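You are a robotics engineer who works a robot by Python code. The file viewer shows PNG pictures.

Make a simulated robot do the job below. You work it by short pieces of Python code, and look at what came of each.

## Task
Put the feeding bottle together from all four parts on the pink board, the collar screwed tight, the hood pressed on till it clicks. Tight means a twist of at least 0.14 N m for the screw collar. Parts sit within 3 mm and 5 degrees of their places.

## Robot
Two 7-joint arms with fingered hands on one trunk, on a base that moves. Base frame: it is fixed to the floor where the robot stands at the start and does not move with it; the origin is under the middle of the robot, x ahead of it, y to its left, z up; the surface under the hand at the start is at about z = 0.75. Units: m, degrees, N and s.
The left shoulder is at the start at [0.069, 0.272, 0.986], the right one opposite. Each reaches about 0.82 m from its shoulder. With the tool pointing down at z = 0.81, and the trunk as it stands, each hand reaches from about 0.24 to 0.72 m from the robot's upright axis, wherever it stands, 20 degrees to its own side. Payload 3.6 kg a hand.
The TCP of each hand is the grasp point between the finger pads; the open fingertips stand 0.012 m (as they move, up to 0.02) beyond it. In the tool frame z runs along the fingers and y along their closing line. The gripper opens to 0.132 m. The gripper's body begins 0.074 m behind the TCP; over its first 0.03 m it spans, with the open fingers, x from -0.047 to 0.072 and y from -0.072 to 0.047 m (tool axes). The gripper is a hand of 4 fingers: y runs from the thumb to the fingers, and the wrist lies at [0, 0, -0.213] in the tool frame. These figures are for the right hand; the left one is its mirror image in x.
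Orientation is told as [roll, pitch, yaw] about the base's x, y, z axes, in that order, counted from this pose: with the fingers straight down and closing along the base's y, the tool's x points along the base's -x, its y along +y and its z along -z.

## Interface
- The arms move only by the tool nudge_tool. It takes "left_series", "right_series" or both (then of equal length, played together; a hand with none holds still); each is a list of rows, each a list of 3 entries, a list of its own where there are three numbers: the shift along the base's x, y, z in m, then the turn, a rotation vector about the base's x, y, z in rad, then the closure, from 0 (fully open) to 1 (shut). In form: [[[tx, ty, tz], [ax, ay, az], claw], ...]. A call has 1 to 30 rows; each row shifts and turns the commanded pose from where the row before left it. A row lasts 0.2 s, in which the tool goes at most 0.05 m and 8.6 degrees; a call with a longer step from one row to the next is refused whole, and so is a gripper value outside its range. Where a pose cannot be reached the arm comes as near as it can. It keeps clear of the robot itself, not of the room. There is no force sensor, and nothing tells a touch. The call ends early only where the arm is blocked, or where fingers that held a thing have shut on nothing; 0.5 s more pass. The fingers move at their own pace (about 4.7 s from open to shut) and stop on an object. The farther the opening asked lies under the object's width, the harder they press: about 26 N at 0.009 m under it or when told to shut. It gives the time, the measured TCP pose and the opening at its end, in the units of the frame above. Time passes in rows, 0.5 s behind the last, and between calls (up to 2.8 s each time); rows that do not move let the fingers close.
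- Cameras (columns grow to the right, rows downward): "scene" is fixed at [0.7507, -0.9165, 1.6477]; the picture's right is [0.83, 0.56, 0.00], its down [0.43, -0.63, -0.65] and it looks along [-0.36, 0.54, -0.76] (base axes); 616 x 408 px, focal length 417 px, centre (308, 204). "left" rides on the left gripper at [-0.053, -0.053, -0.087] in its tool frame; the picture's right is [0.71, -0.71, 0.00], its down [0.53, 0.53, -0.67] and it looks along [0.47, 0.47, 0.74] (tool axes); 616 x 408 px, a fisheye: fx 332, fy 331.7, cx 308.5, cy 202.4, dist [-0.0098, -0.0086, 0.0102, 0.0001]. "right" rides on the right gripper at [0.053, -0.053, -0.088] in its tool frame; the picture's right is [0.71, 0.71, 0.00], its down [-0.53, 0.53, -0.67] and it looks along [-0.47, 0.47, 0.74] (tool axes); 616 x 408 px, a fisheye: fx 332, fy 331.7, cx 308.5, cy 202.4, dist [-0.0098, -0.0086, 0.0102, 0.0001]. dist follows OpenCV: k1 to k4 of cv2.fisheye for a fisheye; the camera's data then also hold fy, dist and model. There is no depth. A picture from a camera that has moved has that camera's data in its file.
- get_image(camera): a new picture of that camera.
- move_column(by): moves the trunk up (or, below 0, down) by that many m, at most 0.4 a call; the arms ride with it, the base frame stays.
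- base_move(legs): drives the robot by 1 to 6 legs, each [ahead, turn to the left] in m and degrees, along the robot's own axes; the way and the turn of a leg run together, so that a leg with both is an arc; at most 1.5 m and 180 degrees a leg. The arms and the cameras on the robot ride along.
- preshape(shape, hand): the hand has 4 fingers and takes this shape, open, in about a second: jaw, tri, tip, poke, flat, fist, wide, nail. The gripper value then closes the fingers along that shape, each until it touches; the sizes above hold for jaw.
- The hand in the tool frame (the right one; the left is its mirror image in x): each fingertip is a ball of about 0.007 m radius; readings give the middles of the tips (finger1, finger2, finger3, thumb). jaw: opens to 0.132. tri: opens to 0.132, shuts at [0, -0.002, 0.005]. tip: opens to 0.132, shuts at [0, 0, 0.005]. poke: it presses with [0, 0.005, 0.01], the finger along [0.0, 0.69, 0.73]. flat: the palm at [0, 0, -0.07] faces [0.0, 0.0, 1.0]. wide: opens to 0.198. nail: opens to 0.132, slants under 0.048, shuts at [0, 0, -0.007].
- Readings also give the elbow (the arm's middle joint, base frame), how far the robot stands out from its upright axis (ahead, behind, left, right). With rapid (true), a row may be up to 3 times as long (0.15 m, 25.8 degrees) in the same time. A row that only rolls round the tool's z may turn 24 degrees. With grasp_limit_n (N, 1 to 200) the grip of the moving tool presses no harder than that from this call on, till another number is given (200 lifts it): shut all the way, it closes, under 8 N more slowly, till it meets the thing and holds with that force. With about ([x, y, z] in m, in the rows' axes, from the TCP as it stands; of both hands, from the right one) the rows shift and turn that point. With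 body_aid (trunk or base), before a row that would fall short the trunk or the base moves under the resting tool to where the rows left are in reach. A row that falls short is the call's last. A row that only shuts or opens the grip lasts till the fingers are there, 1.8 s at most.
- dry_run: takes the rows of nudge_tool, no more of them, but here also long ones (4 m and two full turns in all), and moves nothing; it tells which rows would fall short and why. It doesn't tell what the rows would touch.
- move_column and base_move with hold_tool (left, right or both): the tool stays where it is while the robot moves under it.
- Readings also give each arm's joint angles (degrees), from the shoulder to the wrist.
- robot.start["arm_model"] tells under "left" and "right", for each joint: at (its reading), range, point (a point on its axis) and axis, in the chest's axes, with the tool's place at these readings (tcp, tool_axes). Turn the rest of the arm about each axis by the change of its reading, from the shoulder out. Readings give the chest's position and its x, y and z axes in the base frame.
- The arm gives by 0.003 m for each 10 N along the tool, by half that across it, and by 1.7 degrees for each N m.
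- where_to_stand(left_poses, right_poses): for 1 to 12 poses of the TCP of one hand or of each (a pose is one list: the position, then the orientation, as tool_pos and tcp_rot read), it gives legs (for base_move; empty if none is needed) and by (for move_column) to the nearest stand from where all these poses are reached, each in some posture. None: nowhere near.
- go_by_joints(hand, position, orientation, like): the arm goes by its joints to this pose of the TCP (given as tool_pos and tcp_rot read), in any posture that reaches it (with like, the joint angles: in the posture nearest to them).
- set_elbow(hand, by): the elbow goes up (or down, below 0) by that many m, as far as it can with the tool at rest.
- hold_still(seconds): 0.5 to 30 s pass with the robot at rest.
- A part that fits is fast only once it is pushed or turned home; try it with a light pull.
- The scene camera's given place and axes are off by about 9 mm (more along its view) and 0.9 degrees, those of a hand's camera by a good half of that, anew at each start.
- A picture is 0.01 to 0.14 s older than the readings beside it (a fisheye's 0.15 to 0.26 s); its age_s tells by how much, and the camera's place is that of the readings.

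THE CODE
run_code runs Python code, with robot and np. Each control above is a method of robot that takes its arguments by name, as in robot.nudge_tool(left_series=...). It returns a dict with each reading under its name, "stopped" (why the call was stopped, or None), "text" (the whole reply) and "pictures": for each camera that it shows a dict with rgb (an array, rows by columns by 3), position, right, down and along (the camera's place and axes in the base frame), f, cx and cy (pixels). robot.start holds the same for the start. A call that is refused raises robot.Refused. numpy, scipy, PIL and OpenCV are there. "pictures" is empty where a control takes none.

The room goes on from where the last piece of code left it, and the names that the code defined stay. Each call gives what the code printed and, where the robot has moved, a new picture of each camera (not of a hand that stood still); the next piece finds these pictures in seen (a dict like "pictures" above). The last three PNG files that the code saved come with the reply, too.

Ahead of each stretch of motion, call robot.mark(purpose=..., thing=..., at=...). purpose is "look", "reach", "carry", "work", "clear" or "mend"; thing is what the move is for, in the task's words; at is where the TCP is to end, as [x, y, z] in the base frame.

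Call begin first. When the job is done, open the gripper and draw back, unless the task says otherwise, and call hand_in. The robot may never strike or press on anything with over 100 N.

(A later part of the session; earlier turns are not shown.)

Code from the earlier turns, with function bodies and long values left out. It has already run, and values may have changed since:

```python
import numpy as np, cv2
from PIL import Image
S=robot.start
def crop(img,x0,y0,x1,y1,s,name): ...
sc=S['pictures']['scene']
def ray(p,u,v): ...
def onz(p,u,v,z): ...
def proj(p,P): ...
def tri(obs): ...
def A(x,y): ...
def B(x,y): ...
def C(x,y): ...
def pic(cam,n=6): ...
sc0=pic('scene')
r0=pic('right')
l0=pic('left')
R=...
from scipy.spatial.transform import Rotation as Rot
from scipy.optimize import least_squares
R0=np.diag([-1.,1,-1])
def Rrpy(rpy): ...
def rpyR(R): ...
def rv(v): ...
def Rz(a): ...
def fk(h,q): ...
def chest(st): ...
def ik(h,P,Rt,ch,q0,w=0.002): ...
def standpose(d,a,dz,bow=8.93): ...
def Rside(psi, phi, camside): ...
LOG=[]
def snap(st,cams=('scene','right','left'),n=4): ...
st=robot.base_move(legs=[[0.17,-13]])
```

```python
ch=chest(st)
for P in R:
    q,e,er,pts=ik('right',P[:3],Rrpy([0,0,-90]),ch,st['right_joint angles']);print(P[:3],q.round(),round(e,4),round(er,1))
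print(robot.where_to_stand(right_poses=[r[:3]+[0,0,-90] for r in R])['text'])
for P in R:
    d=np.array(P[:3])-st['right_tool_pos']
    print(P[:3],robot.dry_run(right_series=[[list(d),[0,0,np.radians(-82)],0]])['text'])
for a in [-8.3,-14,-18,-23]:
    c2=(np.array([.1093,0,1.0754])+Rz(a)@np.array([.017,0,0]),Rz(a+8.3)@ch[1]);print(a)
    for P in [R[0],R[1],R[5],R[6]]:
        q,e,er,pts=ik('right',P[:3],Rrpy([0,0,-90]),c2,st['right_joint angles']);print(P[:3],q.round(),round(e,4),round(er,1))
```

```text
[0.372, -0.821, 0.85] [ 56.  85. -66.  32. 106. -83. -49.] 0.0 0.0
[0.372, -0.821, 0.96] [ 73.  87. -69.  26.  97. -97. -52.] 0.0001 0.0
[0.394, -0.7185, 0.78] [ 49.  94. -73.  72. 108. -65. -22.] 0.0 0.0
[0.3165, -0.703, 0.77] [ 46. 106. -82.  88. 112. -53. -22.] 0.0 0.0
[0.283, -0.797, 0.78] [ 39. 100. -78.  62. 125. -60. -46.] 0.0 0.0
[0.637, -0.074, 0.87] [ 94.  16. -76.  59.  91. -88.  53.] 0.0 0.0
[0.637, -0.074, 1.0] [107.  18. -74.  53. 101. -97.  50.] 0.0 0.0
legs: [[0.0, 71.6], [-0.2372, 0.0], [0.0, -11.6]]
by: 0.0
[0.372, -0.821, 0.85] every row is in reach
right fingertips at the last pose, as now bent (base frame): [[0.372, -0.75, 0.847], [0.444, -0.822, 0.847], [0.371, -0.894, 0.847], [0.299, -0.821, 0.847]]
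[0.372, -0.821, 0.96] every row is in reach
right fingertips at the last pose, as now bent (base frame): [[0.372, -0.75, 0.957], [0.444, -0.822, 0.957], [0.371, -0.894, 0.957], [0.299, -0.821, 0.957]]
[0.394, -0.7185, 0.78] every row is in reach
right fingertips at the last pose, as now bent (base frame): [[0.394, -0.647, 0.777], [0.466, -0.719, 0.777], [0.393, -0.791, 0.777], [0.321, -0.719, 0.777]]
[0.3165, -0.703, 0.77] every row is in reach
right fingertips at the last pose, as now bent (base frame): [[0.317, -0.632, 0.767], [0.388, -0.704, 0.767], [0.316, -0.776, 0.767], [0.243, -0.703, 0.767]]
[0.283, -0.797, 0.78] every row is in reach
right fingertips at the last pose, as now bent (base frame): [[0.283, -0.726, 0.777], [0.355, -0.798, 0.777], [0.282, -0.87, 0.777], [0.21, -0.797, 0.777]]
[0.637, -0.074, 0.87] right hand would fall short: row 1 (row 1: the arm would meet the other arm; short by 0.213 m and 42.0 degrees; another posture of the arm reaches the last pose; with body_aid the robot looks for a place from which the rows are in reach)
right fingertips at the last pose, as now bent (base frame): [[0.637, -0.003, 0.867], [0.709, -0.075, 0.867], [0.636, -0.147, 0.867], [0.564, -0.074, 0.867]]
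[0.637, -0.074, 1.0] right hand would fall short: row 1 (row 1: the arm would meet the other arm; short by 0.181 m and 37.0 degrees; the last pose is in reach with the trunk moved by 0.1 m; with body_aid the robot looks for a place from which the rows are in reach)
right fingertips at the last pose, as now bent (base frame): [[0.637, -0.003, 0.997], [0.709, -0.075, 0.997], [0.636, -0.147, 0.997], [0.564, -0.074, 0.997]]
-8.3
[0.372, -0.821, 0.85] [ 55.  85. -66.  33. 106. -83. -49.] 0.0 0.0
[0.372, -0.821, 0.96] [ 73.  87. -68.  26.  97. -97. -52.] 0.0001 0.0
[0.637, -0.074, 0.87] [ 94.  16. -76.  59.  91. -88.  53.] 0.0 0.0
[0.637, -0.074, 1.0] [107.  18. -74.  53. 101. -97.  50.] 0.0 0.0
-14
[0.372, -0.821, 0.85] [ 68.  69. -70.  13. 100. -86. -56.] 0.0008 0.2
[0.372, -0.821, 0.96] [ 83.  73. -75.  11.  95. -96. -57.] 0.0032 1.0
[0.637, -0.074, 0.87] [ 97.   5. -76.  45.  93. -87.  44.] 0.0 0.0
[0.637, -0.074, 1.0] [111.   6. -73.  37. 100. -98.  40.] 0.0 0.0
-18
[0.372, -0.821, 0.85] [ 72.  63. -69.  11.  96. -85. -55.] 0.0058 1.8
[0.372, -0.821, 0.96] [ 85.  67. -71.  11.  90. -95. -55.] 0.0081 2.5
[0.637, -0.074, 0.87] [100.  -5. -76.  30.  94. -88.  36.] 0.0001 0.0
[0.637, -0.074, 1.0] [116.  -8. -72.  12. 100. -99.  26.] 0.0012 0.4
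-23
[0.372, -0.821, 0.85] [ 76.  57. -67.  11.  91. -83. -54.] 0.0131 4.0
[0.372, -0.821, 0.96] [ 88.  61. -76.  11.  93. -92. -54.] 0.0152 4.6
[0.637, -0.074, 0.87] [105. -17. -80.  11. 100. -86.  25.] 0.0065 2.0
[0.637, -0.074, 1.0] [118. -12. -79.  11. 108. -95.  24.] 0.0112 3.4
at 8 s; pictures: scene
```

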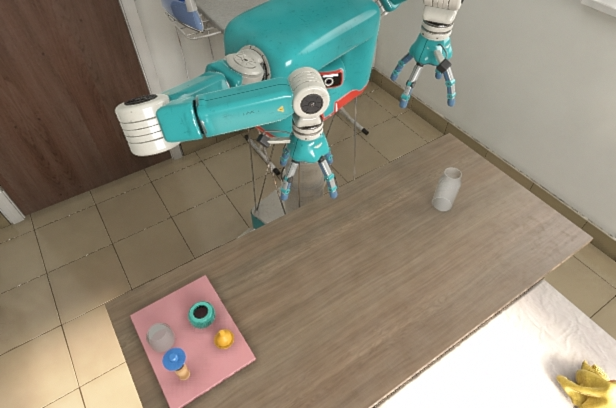

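```python
CMD={}
def sync(st,hs=('left','right')):
    for h in hs:
        c=CMD.get(h,{}).get('c',0.)
        CMD[h]={'P':np.array(st[h+'_tool_pos'],float),'R':Rrpy(st[h+'_tcp_rot']),'c':c}
sync(st)
from scipy.interpolate import BSpline
def curve(pts):
    pts=np.array(pts,float)
    if len(pts)==2: c=np.linspace(pts[0],pts[1],200)
    else:
        k=2;n=len(pts);t=np.r_[[0]*k,np.linspace(0,1,n-k+1),[1]*k]
        c=BSpline(t,pts,k)(np.linspace(0,1,200))
    s=np.r_[0,np.cumsum(np.linalg.norm(np.diff(c,axis=0),axis=1))]
    return c,s
def prof(n):
    if n<=3: return np.linspace(0,1,n+1)
    k=max(1,min(3,n//4));w=np.ones(n)
    for i in range(k): w[i]=w[-1-i]=(i+1)/(k+1)
    return np.r_[0,np.cumsum(w)]/w.sum()
def plan(goals,n=None,v=0.035,w=7.5):
    G={};N=1
    for h,g in goals.items():
        c0=CMD[h];P=np.array(g.get('P',c0['P']),float);Rt=g.get('R',c0['R'])
        c,s=curve([c0['P']]+list(g.get('via',[]))+[P]);dv=Rot.from_matrix(Rt@c0['R'].T).as_rotvec()
        G[h]=(c,s,dv,g.get('c',c0['c']),P,Rt)
        while np.diff(prof(N)).max()*s[-1]>v or np.diff(prof(N)).max()*np.degrees(np.linalg.norm(dv))>w: N+=1
    if n: N=max(N,n)
    u=prof(N);out={}
    for h,(c,s,dv,cl,P,Rt) in G.items():
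        X=np.c_[[np.interp(u*s[-1],s,c[:,i]) for i in range(3)]].T if s[-1]>1e-9 else np.tile(P,(N+1,1))
        c0=CMD[h]['c']
        out[h+'_series']=[[[float(x) for x in X[i+1]-X[i]],[float(x) for x in dv*(u[i+1]-u[i])],float(cl if goals[h].get('now') else c0+(cl-c0)*(i+1)/N)] for i in range(N)]
    return out,G
def short(st):
    print('stopped',st['stopped'],'clock',st['clock'])
    for h in ['left','right']:
        print(h,st[h+'_tool_pos'],st[h+'_tcp_rot'],'w',st[h+'_width'],'cmd',CMD[h]['P'],'\n  q',st[h+'_joint angles'],'elb',st[h+'_elbow'],'\n  tips',st[h+'_fingertips'])
def go(n=None,v=0.035,w=7.5,dry=False,kw={},**goals):
    global st
    rows,G=plan(goals,n,v,w)
    if dry:
        print(len(list(rows.values())[0]),'rows',robot.dry_run(**rows)['text']);return
    st=robot.nudge_tool(**rows,**kw)
    for h,g in G.items(): CMD[h]={'P':g[4],'R':g[5],'c':g[3]}
    if st['stopped']: sync(st,list(G));print(st['text'])
    short(st);return st
RL=Rside(-90,12,1);RR=Rrpy([0,0,-90])
go(dry=True,left=dict(P=[0.637,0.05,0.85],R=RL,c=0.15,via=[[0.58,0.05,1.02]]),right=dict(P=[0.345,-0.68,0.96],R=RR,c=0.3))
```

```text
16 rows every row is in reach
left fingertips at the last pose, as now bent (base frame): [[0.688, 0.056, 0.8], [0.585, 0.056, 0.8], [0.585, 0.035, 0.901], [0.688, 0.034, 0.901]]
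right fingertips at the last pose, as now bent (base frame): [[0.345, -0.609, 0.957], [0.417, -0.681, 0.957], [0.345, -0.753, 0.957], [0.272, -0.681, 0.957]]
at 8 s; pictures: scene
```

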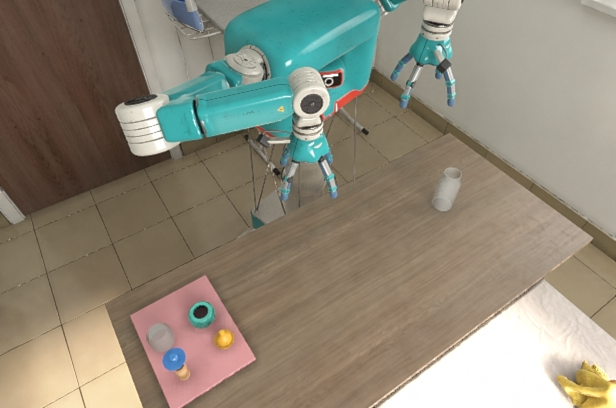

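```python
robot.mark(purpose='reach',thing='vent insert (right hand) and bottle (left hand)',at=[0.372,-0.821,0.85])
go(left=dict(P=[0.637,0.05,0.85],R=RL,c=0.15,via=[[0.58,0.05,1.02]]),right=dict(P=[0.35,-0.68,0.95],R=RR,c=0.15))
snap(st);
```

```text
stopped None clock 12.6
left [0.6358, 0.0502, 0.8521] [-73.1, 43.7, 12.0] w 0.1103 cmd [0.637 0.05  0.85 ] 
  q [48.5, 54.7, -57.1, 88.4, -27.2, 40.6, -47.6] elb [0.4293, 0.4511, 0.9618] 
  tips [[-0.0634, 0.0, 0.0049], [0.0002, 0.0617, 0.0046], [0.0629, 0.0, 0.0055], [-0.0011, -0.0617, 0.0059]]
right [0.3504, -0.6798, 0.9513] [-0.1, 0.0, -90.0] w 0.1119 cmd [ 0.35 -0.68  0.95] 
  q [59.9, 114.6, -66.0, 90.7, 111.3, -82.7, -15.9] elb [0.0787, -0.5758, 1.1928] 
  tips [[0.0633, 0.0002, 0.0053], [-0.0002, 0.0632, 0.0048], [-0.0631, 0.0005, 0.0052], [0.0011, -0.0628, 0.0055]]
at 13 s; pictures: scene, right, left
```

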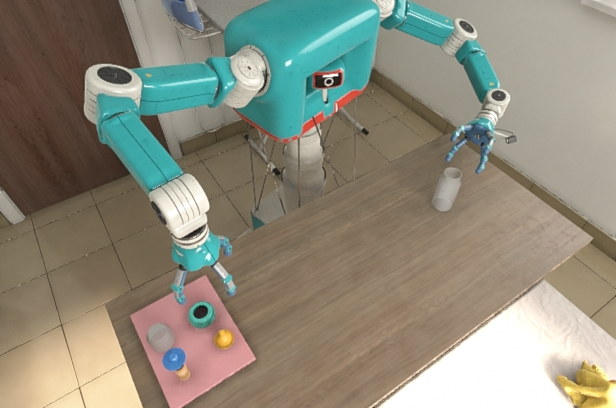

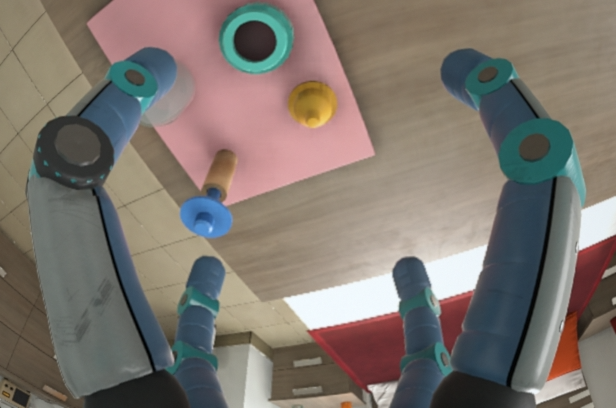

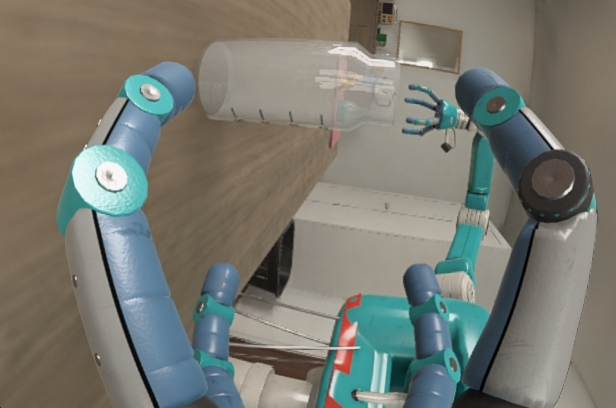

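```python
L3=LOG[-1];print(len(LOG))
crop(L3['right']['rgb'],130,0,380,250,5,'a.png')
crop(L3['left']['rgb'],180,20,480,160,5,'b.png')
for d in LOG:
    for h in ['left','right']:
        Rt=Rrpy(d['st'][h+'_tcp_rot']);p=d[h]
        print(h,Rt.T@(p['position']-np.array(d['st'][h+'_tool_pos'])),Rt.T@p['right'],Rt.T@p['down'],Rt.T@p['along'])
```

```text
4
left [-0.0523 -0.0532 -0.0869] [ 0.709  -0.7052 -0.0013] [ 0.5245  0.5285 -0.6676] [0.4715 0.4726 0.7447]
right [ 0.0547 -0.0519 -0.0875] [0.7082 0.706  0.0016] [-0.5245  0.5277 -0.6681] [-0.4726  0.4723  0.7441]
left [-0.0546 -0.0536 -0.0857] [ 0.7074 -0.7068 -0.0031] [ 0.5251  0.5283 -0.6671] [0.4732 0.4704 0.7448]
right [ 0.0548 -0.0519 -0.0874] [0.7081 0.7061 0.0019] [-0.5242  0.5276 -0.6684] [-0.473   0.4722  0.7439]
left [-0.0526 -0.0527 -0.0877] [ 0.7055 -0.7088 -0.0015] [ 0.5253  0.5243 -0.6703] [0.4757 0.4721 0.7421]
right [ 0.0535 -0.054  -0.0883] [0.7073 0.707  0.0006] [-0.5259  0.5268 -0.6678] [-0.4724  0.4719  0.7444]
left [-0.0524 -0.0538 -0.0871] [ 0.7076 -0.7066  0.0007] [ 0.5251  0.5251 -0.6697] [0.4728 0.4742 0.7427]
right [ 0.0528 -0.0553 -0.0889] [ 0.7073  0.7069 -0.0011] [-0.5263  0.5255 -0.6684] [-0.472   0.4734  0.7438]
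at 13 s; pictures: a.png, b.png
```

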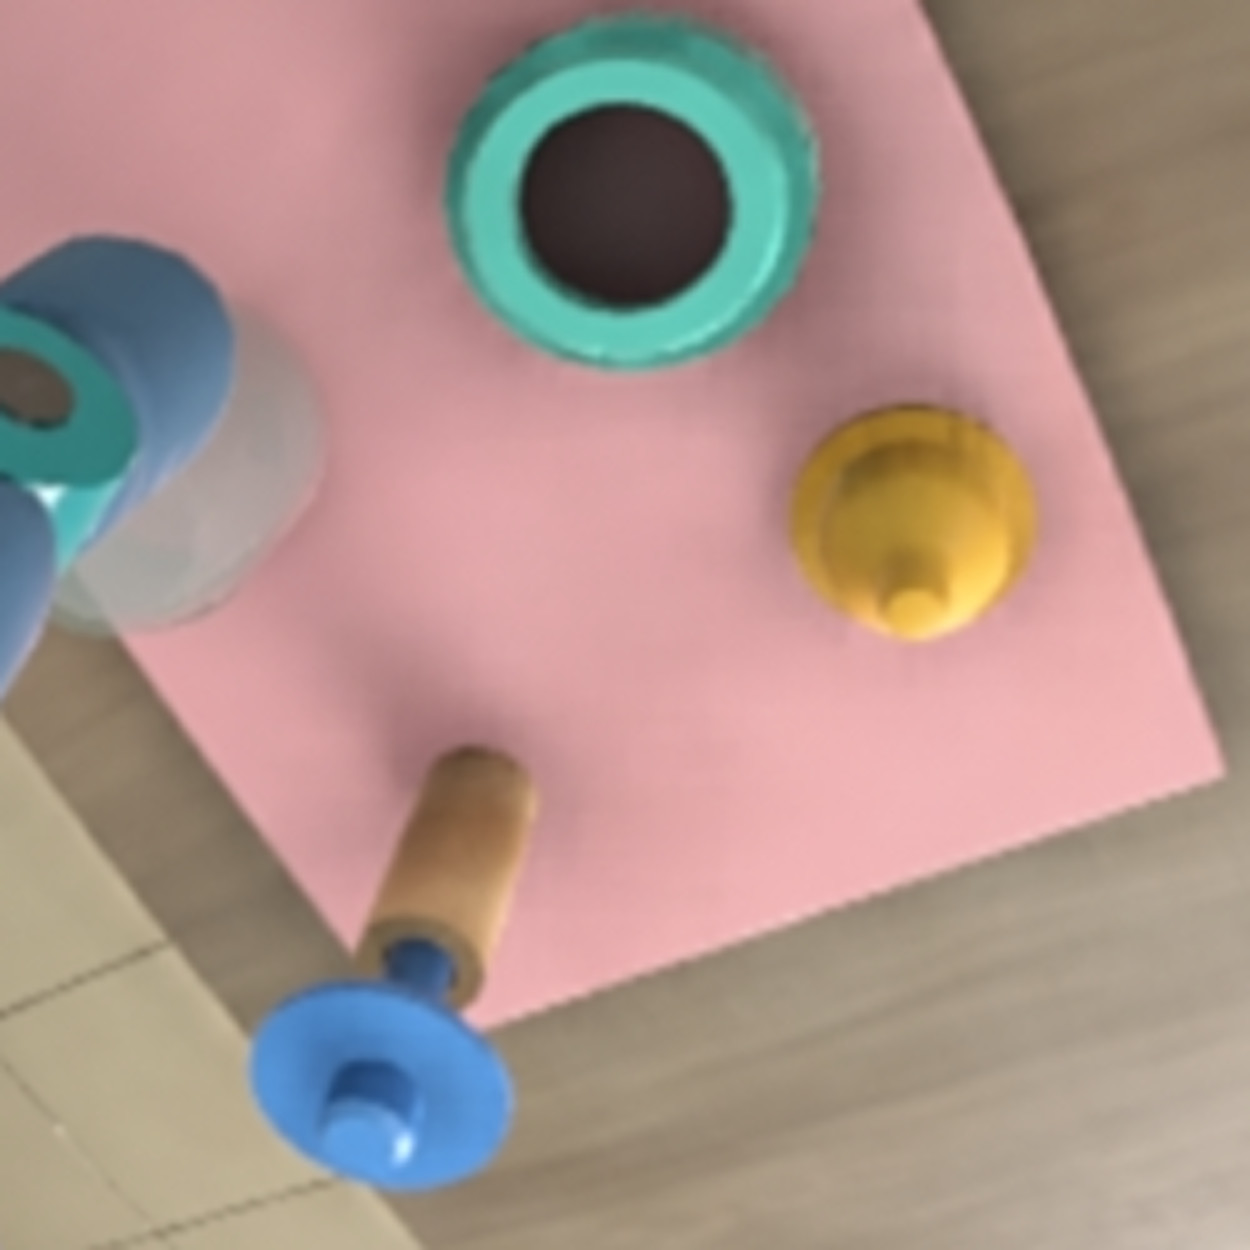

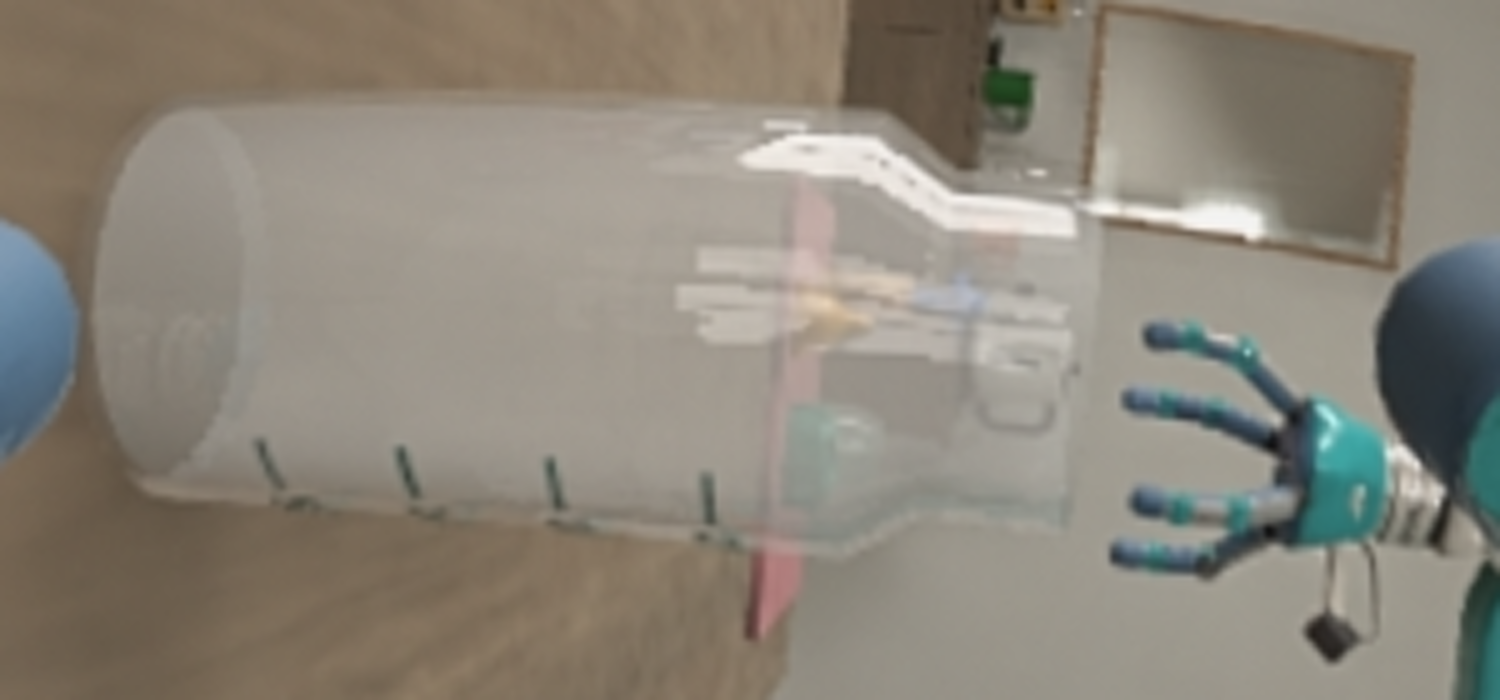

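```python
def toolpose(d,h): return np.array(d['st'][h+'_tool_pos']),Rrpy(d['st'][h+'_tcp_rot'])
def tipsW(d,h):
    P,Rt=toolpose(d,h);return P+np.array(d['st'][h+'_fingertips'])@Rt.T
def view(p,x0,y0,x1,y1,s,name=None,pts=[],curves=[],grid=10,gain=1):
    x0,y0,x1,y1=[int(round(v)) for v in (x0,y0,x1,y1)]
    img=cv2.copyMakeBorder(p['rgb'],200,200,200,200,cv2.BORDER_CONSTANT)
    c=img[y0+200:y1+200,x0+200:x1+200].astype(float)
    if gain!=1: c=(c-c.mean())*gain+128
    c=np.clip(cv2.resize(c,None,fx=s,fy=s,interpolation=cv2.INTER_CUBIC),0,255).astype(np.uint8)
    T=lambda q:((np.array(q,float)-[x0,y0]+.5)*s-.5)
    if grid:
        for x in range((x0//grid+1)*grid,x1,grid):
            X=int(T([x,0])[0]);cv2.line(c,(X,0),(X,8),(255,255,0),1);cv2.putText(c,str(x),(X-14,22),0,0.42,(255,255,0),1)
        for y in range((y0//grid+1)*grid,y1,grid):
            Y=int(T([0,y])[1]);cv2.line(c,(0,Y),(8,Y),(255,255,0),1);cv2.putText(c,str(y),(10,Y+4),0,0.42,(255,255,0),1)
    for q in pts:
        cv2.drawMarker(c,tuple(int(round(v)) for v in T(q)),(255,0,0),cv2.MARKER_CROSS,9,1)
    for cu in curves:
        for q in T(cu): cv2.circle(c,(int(round(q[0])),int(round(q[1]))),1,(255,0,0),-1)
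    if name: Image.fromarray(c).save(name)
    return c
def sphere_outline(p,X,r,n=40):
    d=X-p['position'];D=np.linalg.norm(d);d=d/D;a=np.cross(d,[0.3,0.5,0.8]);a/=np.linalg.norm(a);b=np.cross(d,a)
    t=np.linspace(0,2*np.pi,n)[:,None];k=np.tan(np.arcsin(r/D))
    return proj(p,p['position']+d+k*(np.cos(t)*a+np.sin(t)*b))
for h,nm in [('right','a.png'),('left','b.png')]:
    rows=[]
    for d in [LOG[0],LOG[3]]:
        p=d[h];row=[]
        for X in tipsW(d,h):
            u,v=proj(p,X)[0];print(h,u,v);u=round(u);v=round(v)
            row.append(view(p,u-50,v-50,u+50,v+50,4,curves=[sphere_outline(p,X,.007)],grid=20))
        rows.append(np.hstack(row))
    Image.fromarray(np.vstack(rows)).save(nm)
```

```text
right 469.4224164630932 59.42217226919496
right 412.20406680931353 268.8922820572659
right 200.51737733690436 266.8583768866949
right 134.31521484445 59.59471190726512
right 456.9962091253304 76.90763513949604
right 405.97592962917184 260.4681300037977
right 218.14087331584267 260.36884722171766
right 172.56876279188086 73.54676467388038
left 136.7330476582099 55.97598427477661
left 202.11765651759256 270.6233122014095
left 414.9261804274922 268.4038614644851
left 475.9844723092434 54.415673944936856
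left 158.66979695022837 74.35617308460908
left 212.84987454853734 260.403606086913
left 402.19965974903346 259.9071929440109
left 446.2112846141898 73.02666212914195
at 13 s; pictures: a.png, b.png
```

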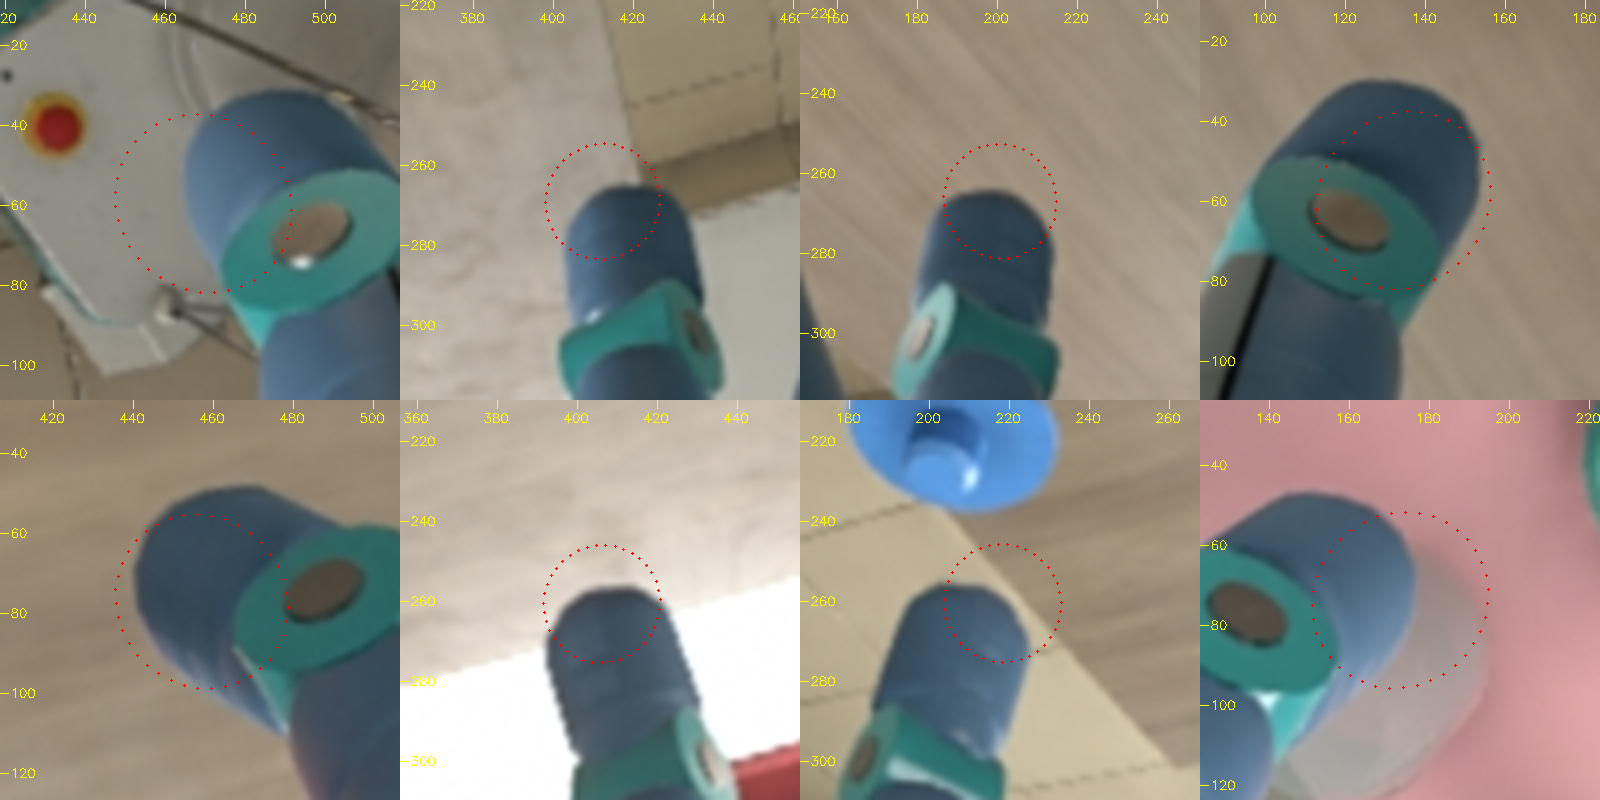

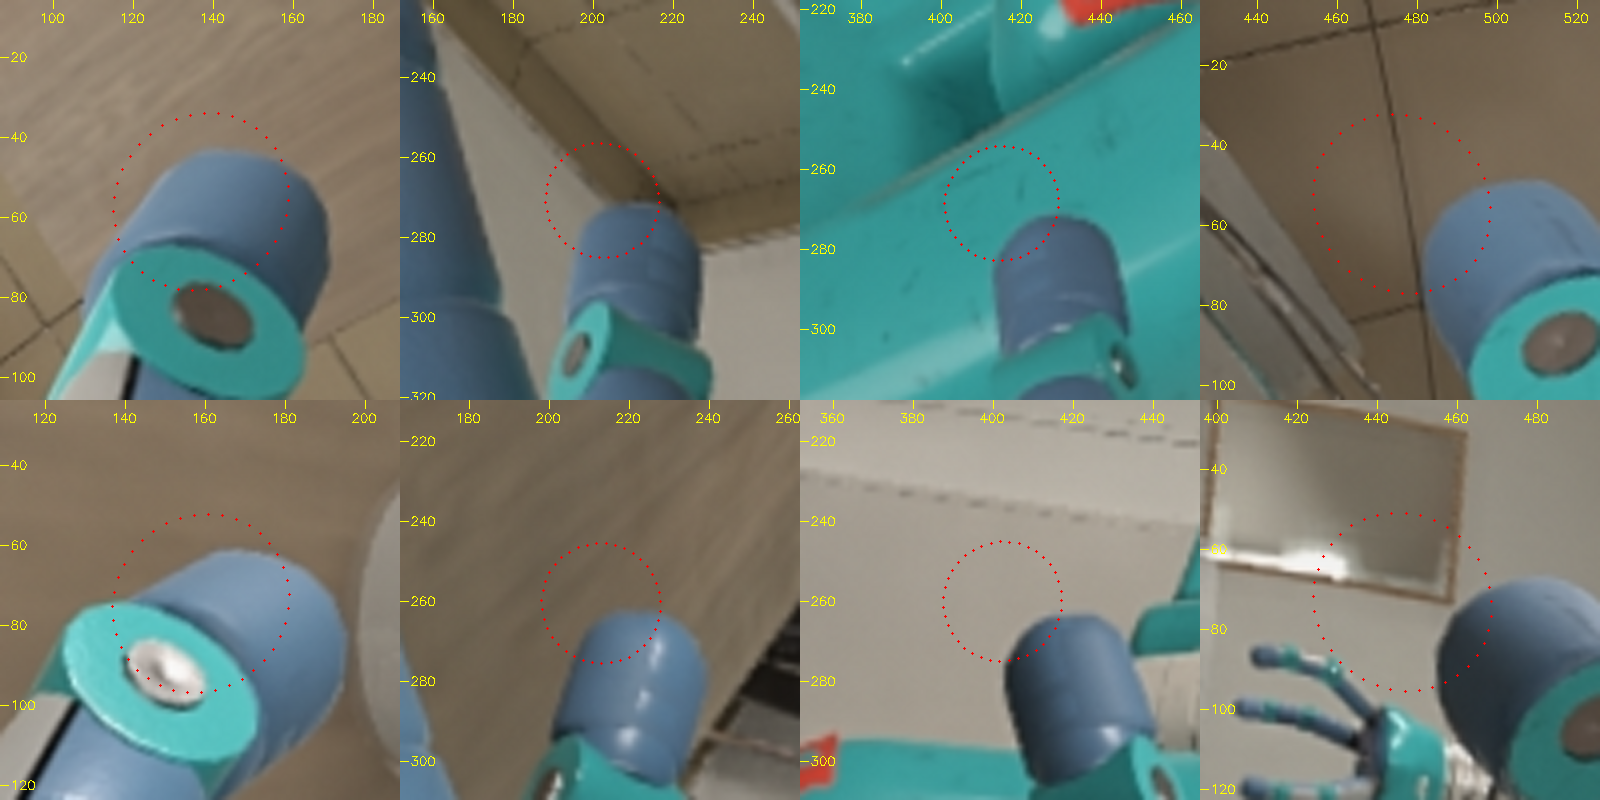

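```python
rows=[]
for h in ['right','left']:
    row=[]
    for i in [0,2,3]:
        d=LOG[i];p=d['scene'];uv=proj(p,tipsW(d,h));u,v=uv.mean(0).round();print(h,i,u-38,v-38,uv.round(1).tolist())
        row.append(view(p,u-38,v-38,u+38,v+38,7,pts=uv))
    rows.append(np.hstack(row))
Image.fromarray(np.vstack(rows)).save('a.png')
def tiles(items,name,r=12,s=12,cols=5):
    T=[]
    for it in items:
        i,c,u,v=it[:4];u0=round(u);v0=round(v)
        t=view(LOG[i][c],u0-r,v0-r,u0+r+1,v0+r+1,s,pts=[(u,v)],grid=5 if r<20 else 10)
        cv2.putText(t,f'{i}{c[0]} {u:.1f},{v:.1f}',(60,t.shape[0]-8),0,0.55,(0,255,0),1);T.append(t)
    while len(T)%cols: T.append(T[0]*0)
    Image.fromarray(np.vstack([np.hstack(T[k:k+cols]) for k in range(0,len(T),cols)])).save(name)
tiles([(3,'right',87,23),(3,'right',374.5,154),(3,'right',261,301),(0,'scene',130,315.3),(0,'scene',255.3,358),(0,'scene',205,274.6),(0,'scene',448,133),(0,'scene',593,238),(0,'scene',105,304),(0,'right',430,318),(0,'right',230,356),(2,'right',302,359),(2,'left',182,182),(3,'left',332,147),(3,'left',338,153),(3,'left',412,86.5),(3,'left',407.5,99.5),(3,'left',409,120),(3,'left',405,130),(2,'left',188,14)],'b.png')
print(proj(LOG[3]['left'],tipsW(LOG[3],'right')))
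```

```text
right 0 258.0 115.0 [[271.3, 141.1], [313.1, 135.1], [322.7, 165.2], [277.3, 171.4]]
right 2 269.0 137.0 [[283.4, 159.2], [327.8, 157.1], [332.0, 191.2], [283.6, 192.8]]
right 3 167.0 235.0 [[226.7, 249.6], [229.7, 288.5], [181.6, 296.8], [182.0, 256.5]]
left 0 355.0 23.0 [[421.1, 70.5], [405.8, 47.2], [365.7, 51.8], [378.7, 75.1]]
left 2 384.0 49.0 [[450.7, 99.9], [438.6, 72.5], [394.2, 74.0], [403.3, 101.0]]
left 3 429.0 114.0 [[478.2, 167.9], [448.7, 155.6], [453.8, 136.6], [485.5, 149.3]]
[[402.5953 116.2323]
 [405.2515  83.9823]
 [401.2381  96.6066]
 [398.5761 126.6211]]
at 13 s; pictures: a.png, b.png
```

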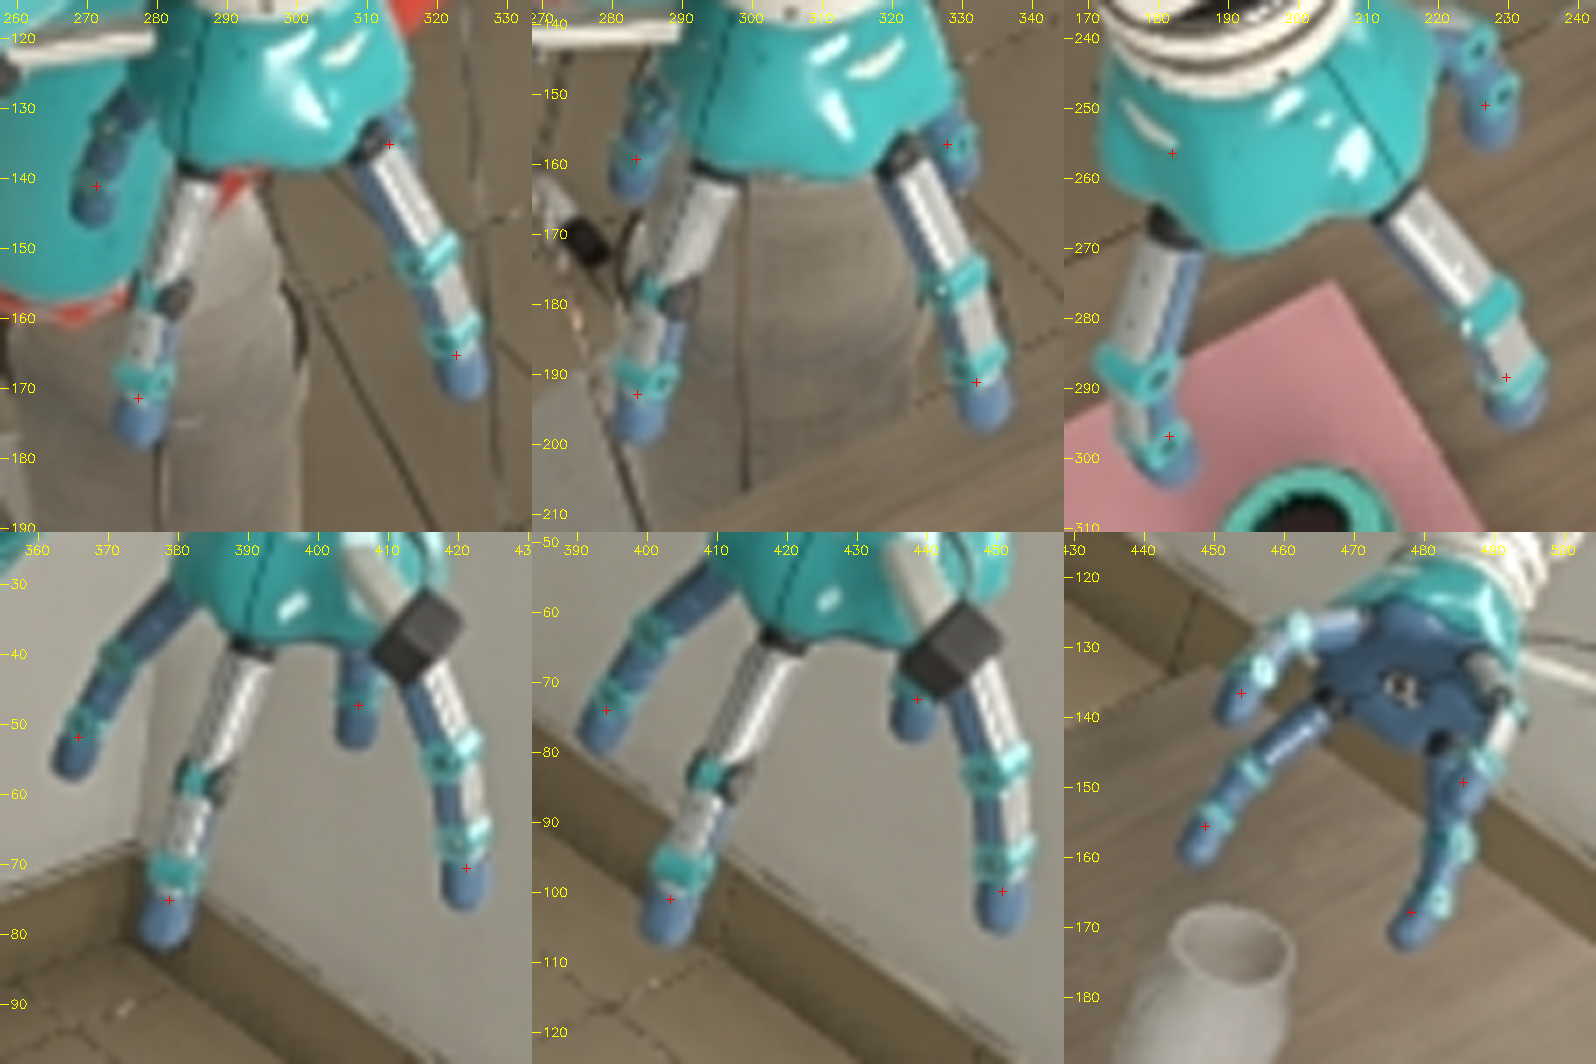

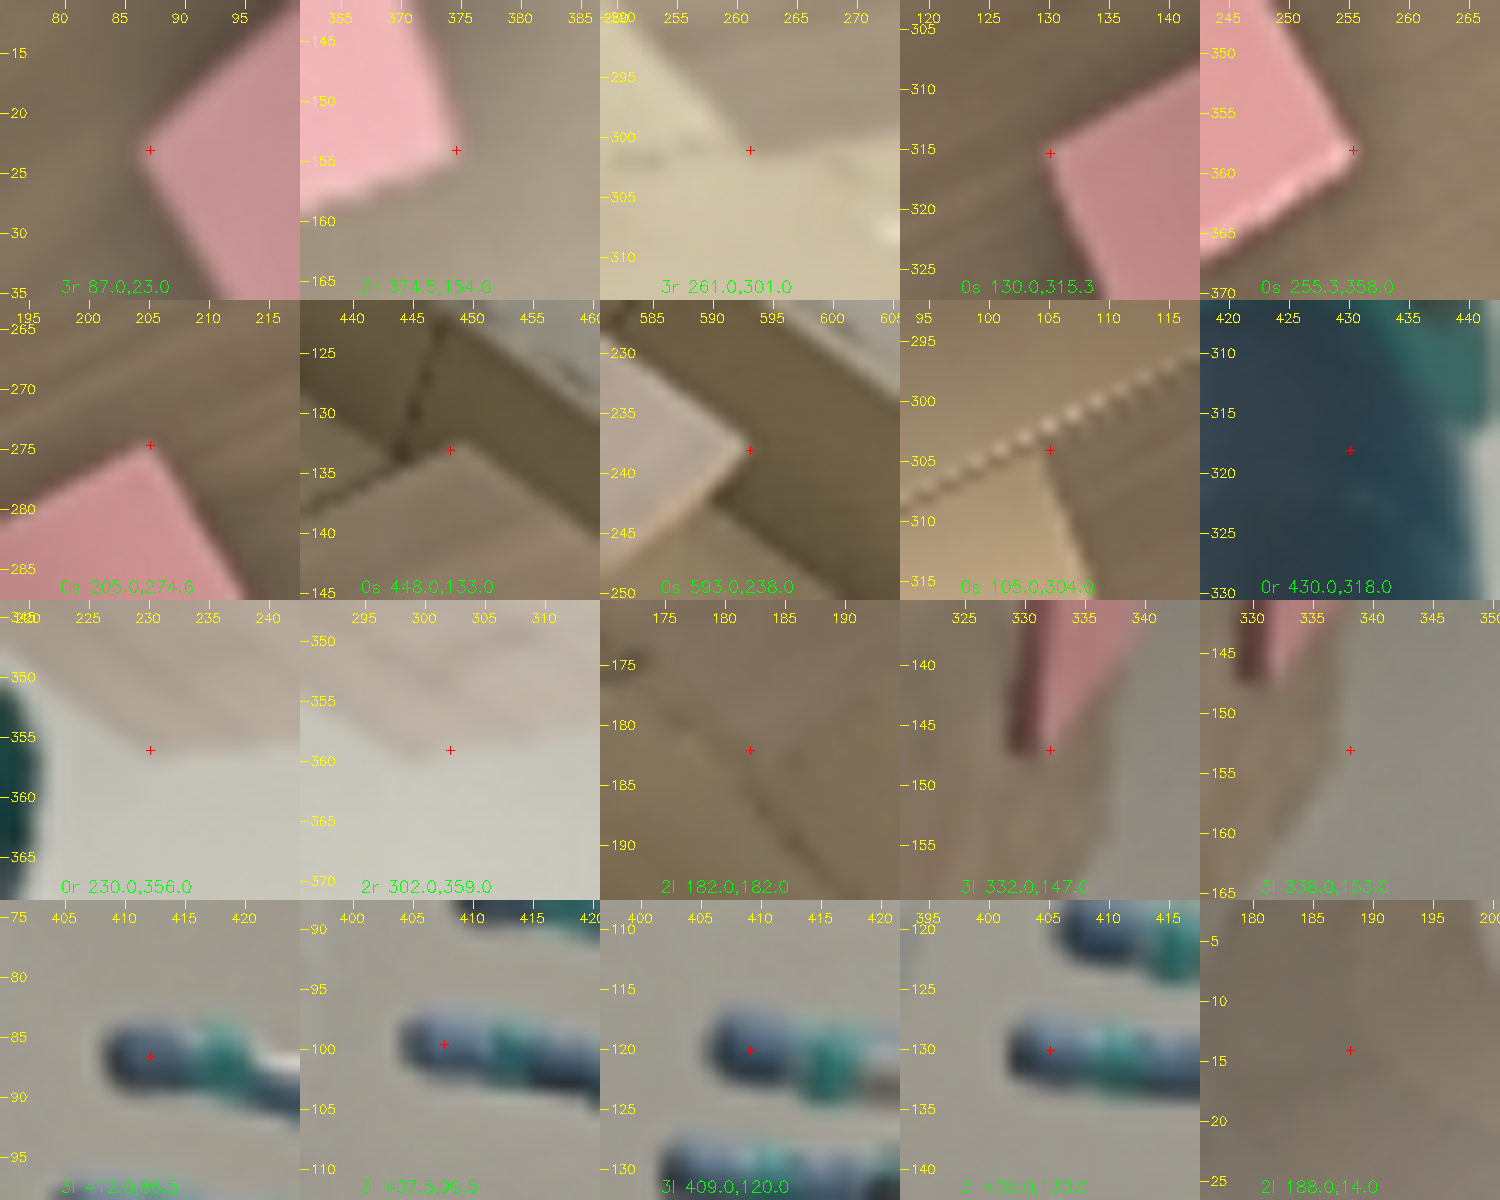

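```python
def nominal(h):
    s=1 if h=='right' else -1
    r=np.array([1,s,0])/np.sqrt(2);a=np.array([-s*.4728,.4728,.7436]);a/=np.linalg.norm(a)
    return np.array([s*.0532,-.0532,-.0875]),np.c_[r,np.cross(a,r),a]
def tp(d,h):
    key='tp'+h
    if key not in d:
        P,Rt=toolpose(d,h)
        if h in d:
            p=d[h];t,M=nominal(h);Rc=Rot.from_matrix(np.c_[p['right'],p['down'],p['along']]).as_matrix()@M.T
            Rt=Rot.from_matrix([Rt,Rc]).mean().as_matrix();P=(P+p['position']-Rt@t)/2
        d[key]=(P,Rt)
    return d[key]
CAL={c:np.zeros(6) for c in ['scene','right','left']}
def rod(v): return cv2.Rodrigues(np.array(v,float))[0]
def cam(d,c,cal=None,nu=None):
    x=(cal or CAL)[c];p=dict(d[c])
    if c=='scene':
        M=np.c_[p['right'],p['down'],p['along']]@rod(x[3:]);pos=p['position']+x[:3]
    else:
        P,Rt=tp(d,c)
        if nu is not None: P=P+nu[:3];Rt=rod(nu[3:])@Rt
        t,M=nominal(c);pos=P+Rt@(t+x[:3]);M=Rt@M@rod(x[3:])
    p.update(position=pos,right=M[:,0],down=M[:,1],along=M[:,2]);return p
def tipsT(h,r,z=0.005):
    s=1 if h=='right' else -1
    return np.array([[s*r,0,z],[0,r,z],[-s*r,0,z],[0,-r,z]])
TR={(0,'right'):.073,(0,'left'):.073,(2,'right'):.073,(2,'left'):.073,(3,'right'):.063,(3,'left'):.0623}
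TIP=[] # (log,cam,hand,k,u,v,sigma)
def addtips(i,c,h,uvs,s):
    for k,uv in enumerate(uvs):
        if uv: TIP.append((i,c,h,k,*uv,s))
addtips(0,'right','right',[(487.9,54.4),(419.1,279.9),(198.1,279.4),(130.6,52.6)],1.5)
addtips(3,'right','right',[(463.6,71.6),(407.9,271.1),(208.6,270.6),(153.1,69.6)],1.5)
addtips(0,'left','left',[(144.9,66.9),(211.6,286.4),(428.4,286.6),(505.6,72.6)],1.5)
addtips(3,'left','left',[(171.1,84.9),(223.1,277.9),(419.1,278.9),(479.1,90.6)],1.5)
addtips(0,'scene','right',[(270.9,143.7),None,(323.9,168.6),(277.4,175.0)],.4)
addtips(2,'scene','right',[(282.9,162.3),None,(333.3,194.6),(284.0,196.3)],.4)
addtips(3,'scene','right',[(227.1,252.7),(230.9,292.1),(181.6,300.6),None],.4)
addtips(0,'scene','left',[(420.9,73.4),(405.3,50.9),(364.9,55.3),(378.1,79.0)],.4)
addtips(2,'scene','left',[(450.7,102.9),(438.0,75.9),(393.1,77.6),(402.6,104.3)],.4)
addtips(3,'scene','left',[(477.7,170.7),(447.7,158.7),(452.7,139.3),None],.4)
addtips(3,'left','right',[(408.4,119.9),(411.2,86.8),(407.0,99.6),(404.4,130.3)],.4)
PT={'c2':[(3,'right',86,23),(0,'scene',129.9,315.1)],
'c3':[(3,'right',374.9,155),(0,'scene',255.6,358)],
'c1':[(0,'scene',205.2,274.4),(3,'left',331.2,148)],
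't2':[(0,'scene',448.6,132.4),(2,'left',182.5,184)],
't3':[(0,'scene',592.8,237.5),(0,'right',230.2,356.9),(2,'right',299.5,360)],
't1':[(0,'scene',104.2,304),(3,'left',336.8,153.3)]}
def BA(verbose=True):
    global CAL,NU,XP
    names=list(PT);keys=sorted({(o[0],o[1]) for n in names for o in PT[n] if o[1]!='scene'}|{(o[0],o[2]) for o in TIP}|{(o[0],o[1]) for o in TIP if o[1]!='scene'})
    X0=[tri([(cam(LOG[o[0]],o[1]),o[2],o[3]) for o in PT[n]])[0] for n in names]
    x0=np.r_[CAL['scene'],CAL['right'],CAL['left'],np.zeros(6*len(keys)),np.ravel(X0)]
    def un(x):
        cal=dict(scene=x[:6],right=x[6:12],left=x[12:18]);nu={k:x[18+6*j:24+6*j] for j,k in enumerate(keys)}
        return cal,nu,dict(zip(names,x[18+6*len(keys):].reshape(-1,3)))
    def f(x,show=False):
        cal,nu,X=un(x);cc={}
        def C_(i,c):
            if (i,c) not in cc: cc[i,c]=cam(LOG[i],c,cal,nu.get((i,c)))
            return cc[i,c]
        r=[cal['scene']/np.r_[[.008]*3,[.012]*3],cal['right']/np.r_[[.005]*3,[.008]*3],cal['left']/np.r_[[.005]*3,[.008]*3]]
        for k in keys: r.append(nu[k]/np.r_[[.0005]*3,[.0012]*3])
        for i,c,h,k,u,v,s in TIP:
            P,Rt=tp(LOG[i],h);n=nu[i,h];W=P+n[:3]+rod(n[3:])@Rt@tipsT(h,TR[i,h])[k]
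            e=proj(C_(i,c),W)[0]-[u,v];r.append(e/s)
            if show and np.abs(e/s).max()>1: print('tip',i,c,h,k,e)
        for n in names:
            es=[]
            for o in PT[n]:
                e=proj(C_(o[0],o[1]),X[n])[0]-o[2:4];r.append(e/(o[4] if len(o)>4 else .5));es.append(e.round(1).tolist())
            if show and not n.startswith('_'): print(n,X[n],es)
        return np.concatenate(r)
    s=least_squares(f,x0,x_scale=.001,loss='soft_l1',f_scale=2);CAL,NU,XP=un(s.x)
    sd=np.sqrt(np.diag(np.linalg.inv(s.jac.T@s.jac)))
    if verbose: f(s.x,True)
    for j,c in enumerate(CAL): print(c,CAL[c][:3]*1000,np.degrees(CAL[c][3:]),'sd',(sd[6*j:6*j+3]*1000).round(1),np.degrees(sd[6*j+3:6*j+6]).round(2))
BA()
```

```text
tip 0 right right 1 [-0.1381 -1.5143]
tip 0 right right 3 [-1.7693  0.0225]
tip 3 right right 3 [0.8878 2.2014]
tip 0 left left 0 [-1.7218 -0.5829]
tip 3 left left 0 [0.4395 2.7338]
tip 3 left left 2 [-0.8299 -2.0757]
tip 3 left left 3 [0.8085 1.6513]
tip 3 scene right 1 [-0.4    -0.1065]
tip 3 scene right 2 [ 0.4204 -0.1014]
tip 0 scene left 3 [ 0.0112 -0.4474]
tip 2 scene left 2 [ 0.663  -0.3652]
tip 3 scene left 0 [-0.5891 -0.2514]
tip 3 scene left 2 [0.5125 0.282 ]
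tip 3 left right 3 [-0.1802 -0.5074]
c2 [ 0.1715 -0.7879  0.7602] [[0.0, 0.0], [-0.1, -0.0]]
c3 [ 0.4706 -0.7063  0.7591] [[0.1, -0.0], [-0.1, 0.1]]
c1 [ 0.2396 -0.6123  0.7584] [[-0.1, -0.2], [-0.1, -0.2]]
t2 [0.5352 0.2581 0.7408] [[0.4, -0.0], [0.2, -0.0]]
t3 [1.0168 0.0491 0.7468] [[-0.0, 0.0], [0.3, -0.0], [-0.3, 0.1]]
t1 [ 0.0965 -0.8018  0.7528] [[0.2, 0.5], [0.4, 0.8]]
scene [-7.0398 -3.3519  0.2067] [0.4091 0.3979 0.2081] sd [2.1 1.7 2.5] [0.16 0.12 0.07]
right [-3.9377  3.0123  5.3415] [ 1.1748  0.299  -0.055 ] sd [0.5 0.4 0.4] [0.19 0.21 0.18]
left [-3.8239  2.9276  8.8432] [ 0.1056 -0.4175 -0.2688] sd [0.3 0.3 0.4] [0.1  0.1  0.15]
at 13 s; pictures: none, as the robot has not moved
```

```python
from scipy.ndimage import map_coordinates,gaussian_filter
def circ(c,r,a=None,n=72):
    a=np.linspace(0,2*np.pi,n,endpoint=False) if a is None else a
    return np.array(c)+r*np.c_[np.cos(a),np.sin(a),0*a]
def edges(p,uv,nrm,w):
    img=p['rgb'].astype(float);t=np.arange(-w-1,w+1.01,.25)
    Q=uv[:,None,:]+t[None,:,None]*nrm[:,None,:]
    V=np.stack([map_coordinates(img[...,k],[Q[...,1],Q[...,0]],order=3,mode='nearest') for k in range(3)],-1)
    g=np.linalg.norm(V[:,6:]-V[:,:-6],axis=-1);tt=t[3:-3];j=g.argmax(1)
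    E=uv+tt[j][:,None]*nrm
    ok=(j>0)&(j<len(tt)-1)&(E[:,0]>1)&(E[:,0]<614)&(E[:,1]>1)&(E[:,1]<406)
    return E,g.max(1),ok
def fitcirc(p,c,r,ws=(3,2,1.5),mask=None,fixr=False,gmin=4):
    c=np.array(c,float)
    for w in ws:
        uv=proj(p,circ(c,r));tg=np.roll(uv,-1,0)-np.roll(uv,1,0);tg/=np.linalg.norm(tg,axis=1)[:,None];nr=np.c_[tg[:,1],-tg[:,0]]
        E,g,ok=edges(p,uv,nr,w);ok&=g>gmin
        if mask: ok&=mask(E[:,0],E[:,1])
        def f(x): return ((proj(p,circ([x[0],x[1],c[2]],r if fixr else x[2]))-E)*nr).sum(1)[ok]
        s=least_squares(f,[c[0],c[1]] if fixr else [c[0],c[1],r],loss='cauchy',f_scale=.5,x_scale=.001);c[:2]=s.x[:2]
        if not fixr: r=s.x[2]
    return c,r,np.median(np.abs(s.fun)),ok.sum()
def cobs(i,c,uv,z,r,**k):
    p=cam(LOG[i],c);C_,r,e,n=fitcirc(p,onz(p,*uv,z),r,**k);u,v=proj(p,C_)[0]
    print(i,c,C_,'r',round(r,4),'e',round(e,2),n,(round(u,2),round(v,2)))
    cu=proj(p,circ(C_,r,n=36));m=int(np.abs(cu-[u,v]).max()*1.35+3)
    TL.append(cv2.resize(view(p,round(u)-m,round(v)-m,round(u)+m,round(v)+m,max(1,round(200/m)),pts=[(u,v)],curves=[cu],grid=0),(400,400)))
    return (i,c,u,v,.4)
def flush(name='a.png',cols=4):
    global TL
    while len(TL)%cols: TL.append(TL[0]*0)
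    Image.fromarray(np.vstack([np.hstack(TL[k:k+cols]) for k in range(0,len(TL),cols)])).save(name);TL=[]
TL=[]
PT['collar']=[cobs(0,'scene',A(566,328),.785,.014),cobs(3,'right',(254.6,41),.785,.016)]
PT['disc']=[cobs(0,'scene',A(378,660),.85,.021),cobs(3,'right',(206,216.5),.85,.021)]
PT['teat']=[cobs(0,'scene',A(728,520),.762,.021),cobs(3,'right',(312.4,103),.762,.021)]
PT['neck']=[cobs(0,'scene',B(432,232),.875,.019,ws=(1.5,1)),cobs(0,'right',C(425,815),.875,.022,ws=(1.5,1)),cobs(2,'left',(187,15),.875,.022)]
PT['bot']=[cobs(0,'scene',B(320,542),.75,.028,ws=(1.5,1)),cobs(0,'right',C(445,180),.75,.027,ws=(1.5,1)),cobs(3,'left',(215.5,79),.75,.028)]
flush()
```

```text
0 scene [ 0.3113 -0.6987  0.785 ] r 0.0162 e 0.03 72 (np.float64(200.23), np.float64(311.43))
3 right [ 0.3104 -0.6984  0.785 ] r 0.0168 e 0.24 72 (np.float64(253.72), np.float64(41.29))
0 scene [ 0.3688 -0.8153  0.85  ] r 0.0215 e 0.03 66 (np.float64(173.64), np.float64(358.46))
3 right [ 0.3664 -0.8116  0.85  ] r 0.0217 e 0.23 72 (np.float64(205.29), np.float64(218.3))
0 scene [ 0.3841 -0.7105  0.762 ] r 0.0184 e 0.3 66 (np.float64(223.06), np.float64(337.35))
3 right [ 0.3864 -0.7118  0.762 ] r 0.022 e 0.27 66 (np.float64(311.89), np.float64(103.39))
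0 scene [ 0.6325 -0.0666  0.875 ] r 0.0211 e 0.23 72 (np.float64(452.02), np.float64(172.41))
0 right [ 0.6316 -0.0704  0.875 ] r 0.0213 e 0.28 66 (np.float64(297.37), np.float64(350.27))
2 left [ 0.6315 -0.0665  0.875 ] r 0.021 e 0.26 51 (np.float64(188.39), np.float64(14.77))
0 scene [ 0.6365 -0.0655  0.75  ] r 0.0255 e 0.27 63 (np.float64(441.83), np.float64(203.9))
0 right [ 0.6375 -0.0634  0.75  ] r 0.0272 e 0.24 68 (np.float64(299.12), np.float64(287.74))
3 left [ 0.63   -0.0788  0.75  ] r 0.028 e 0.22 64 (np.float64(217.42), np.float64(78.7))
at 13 s; pictures: a.png
```

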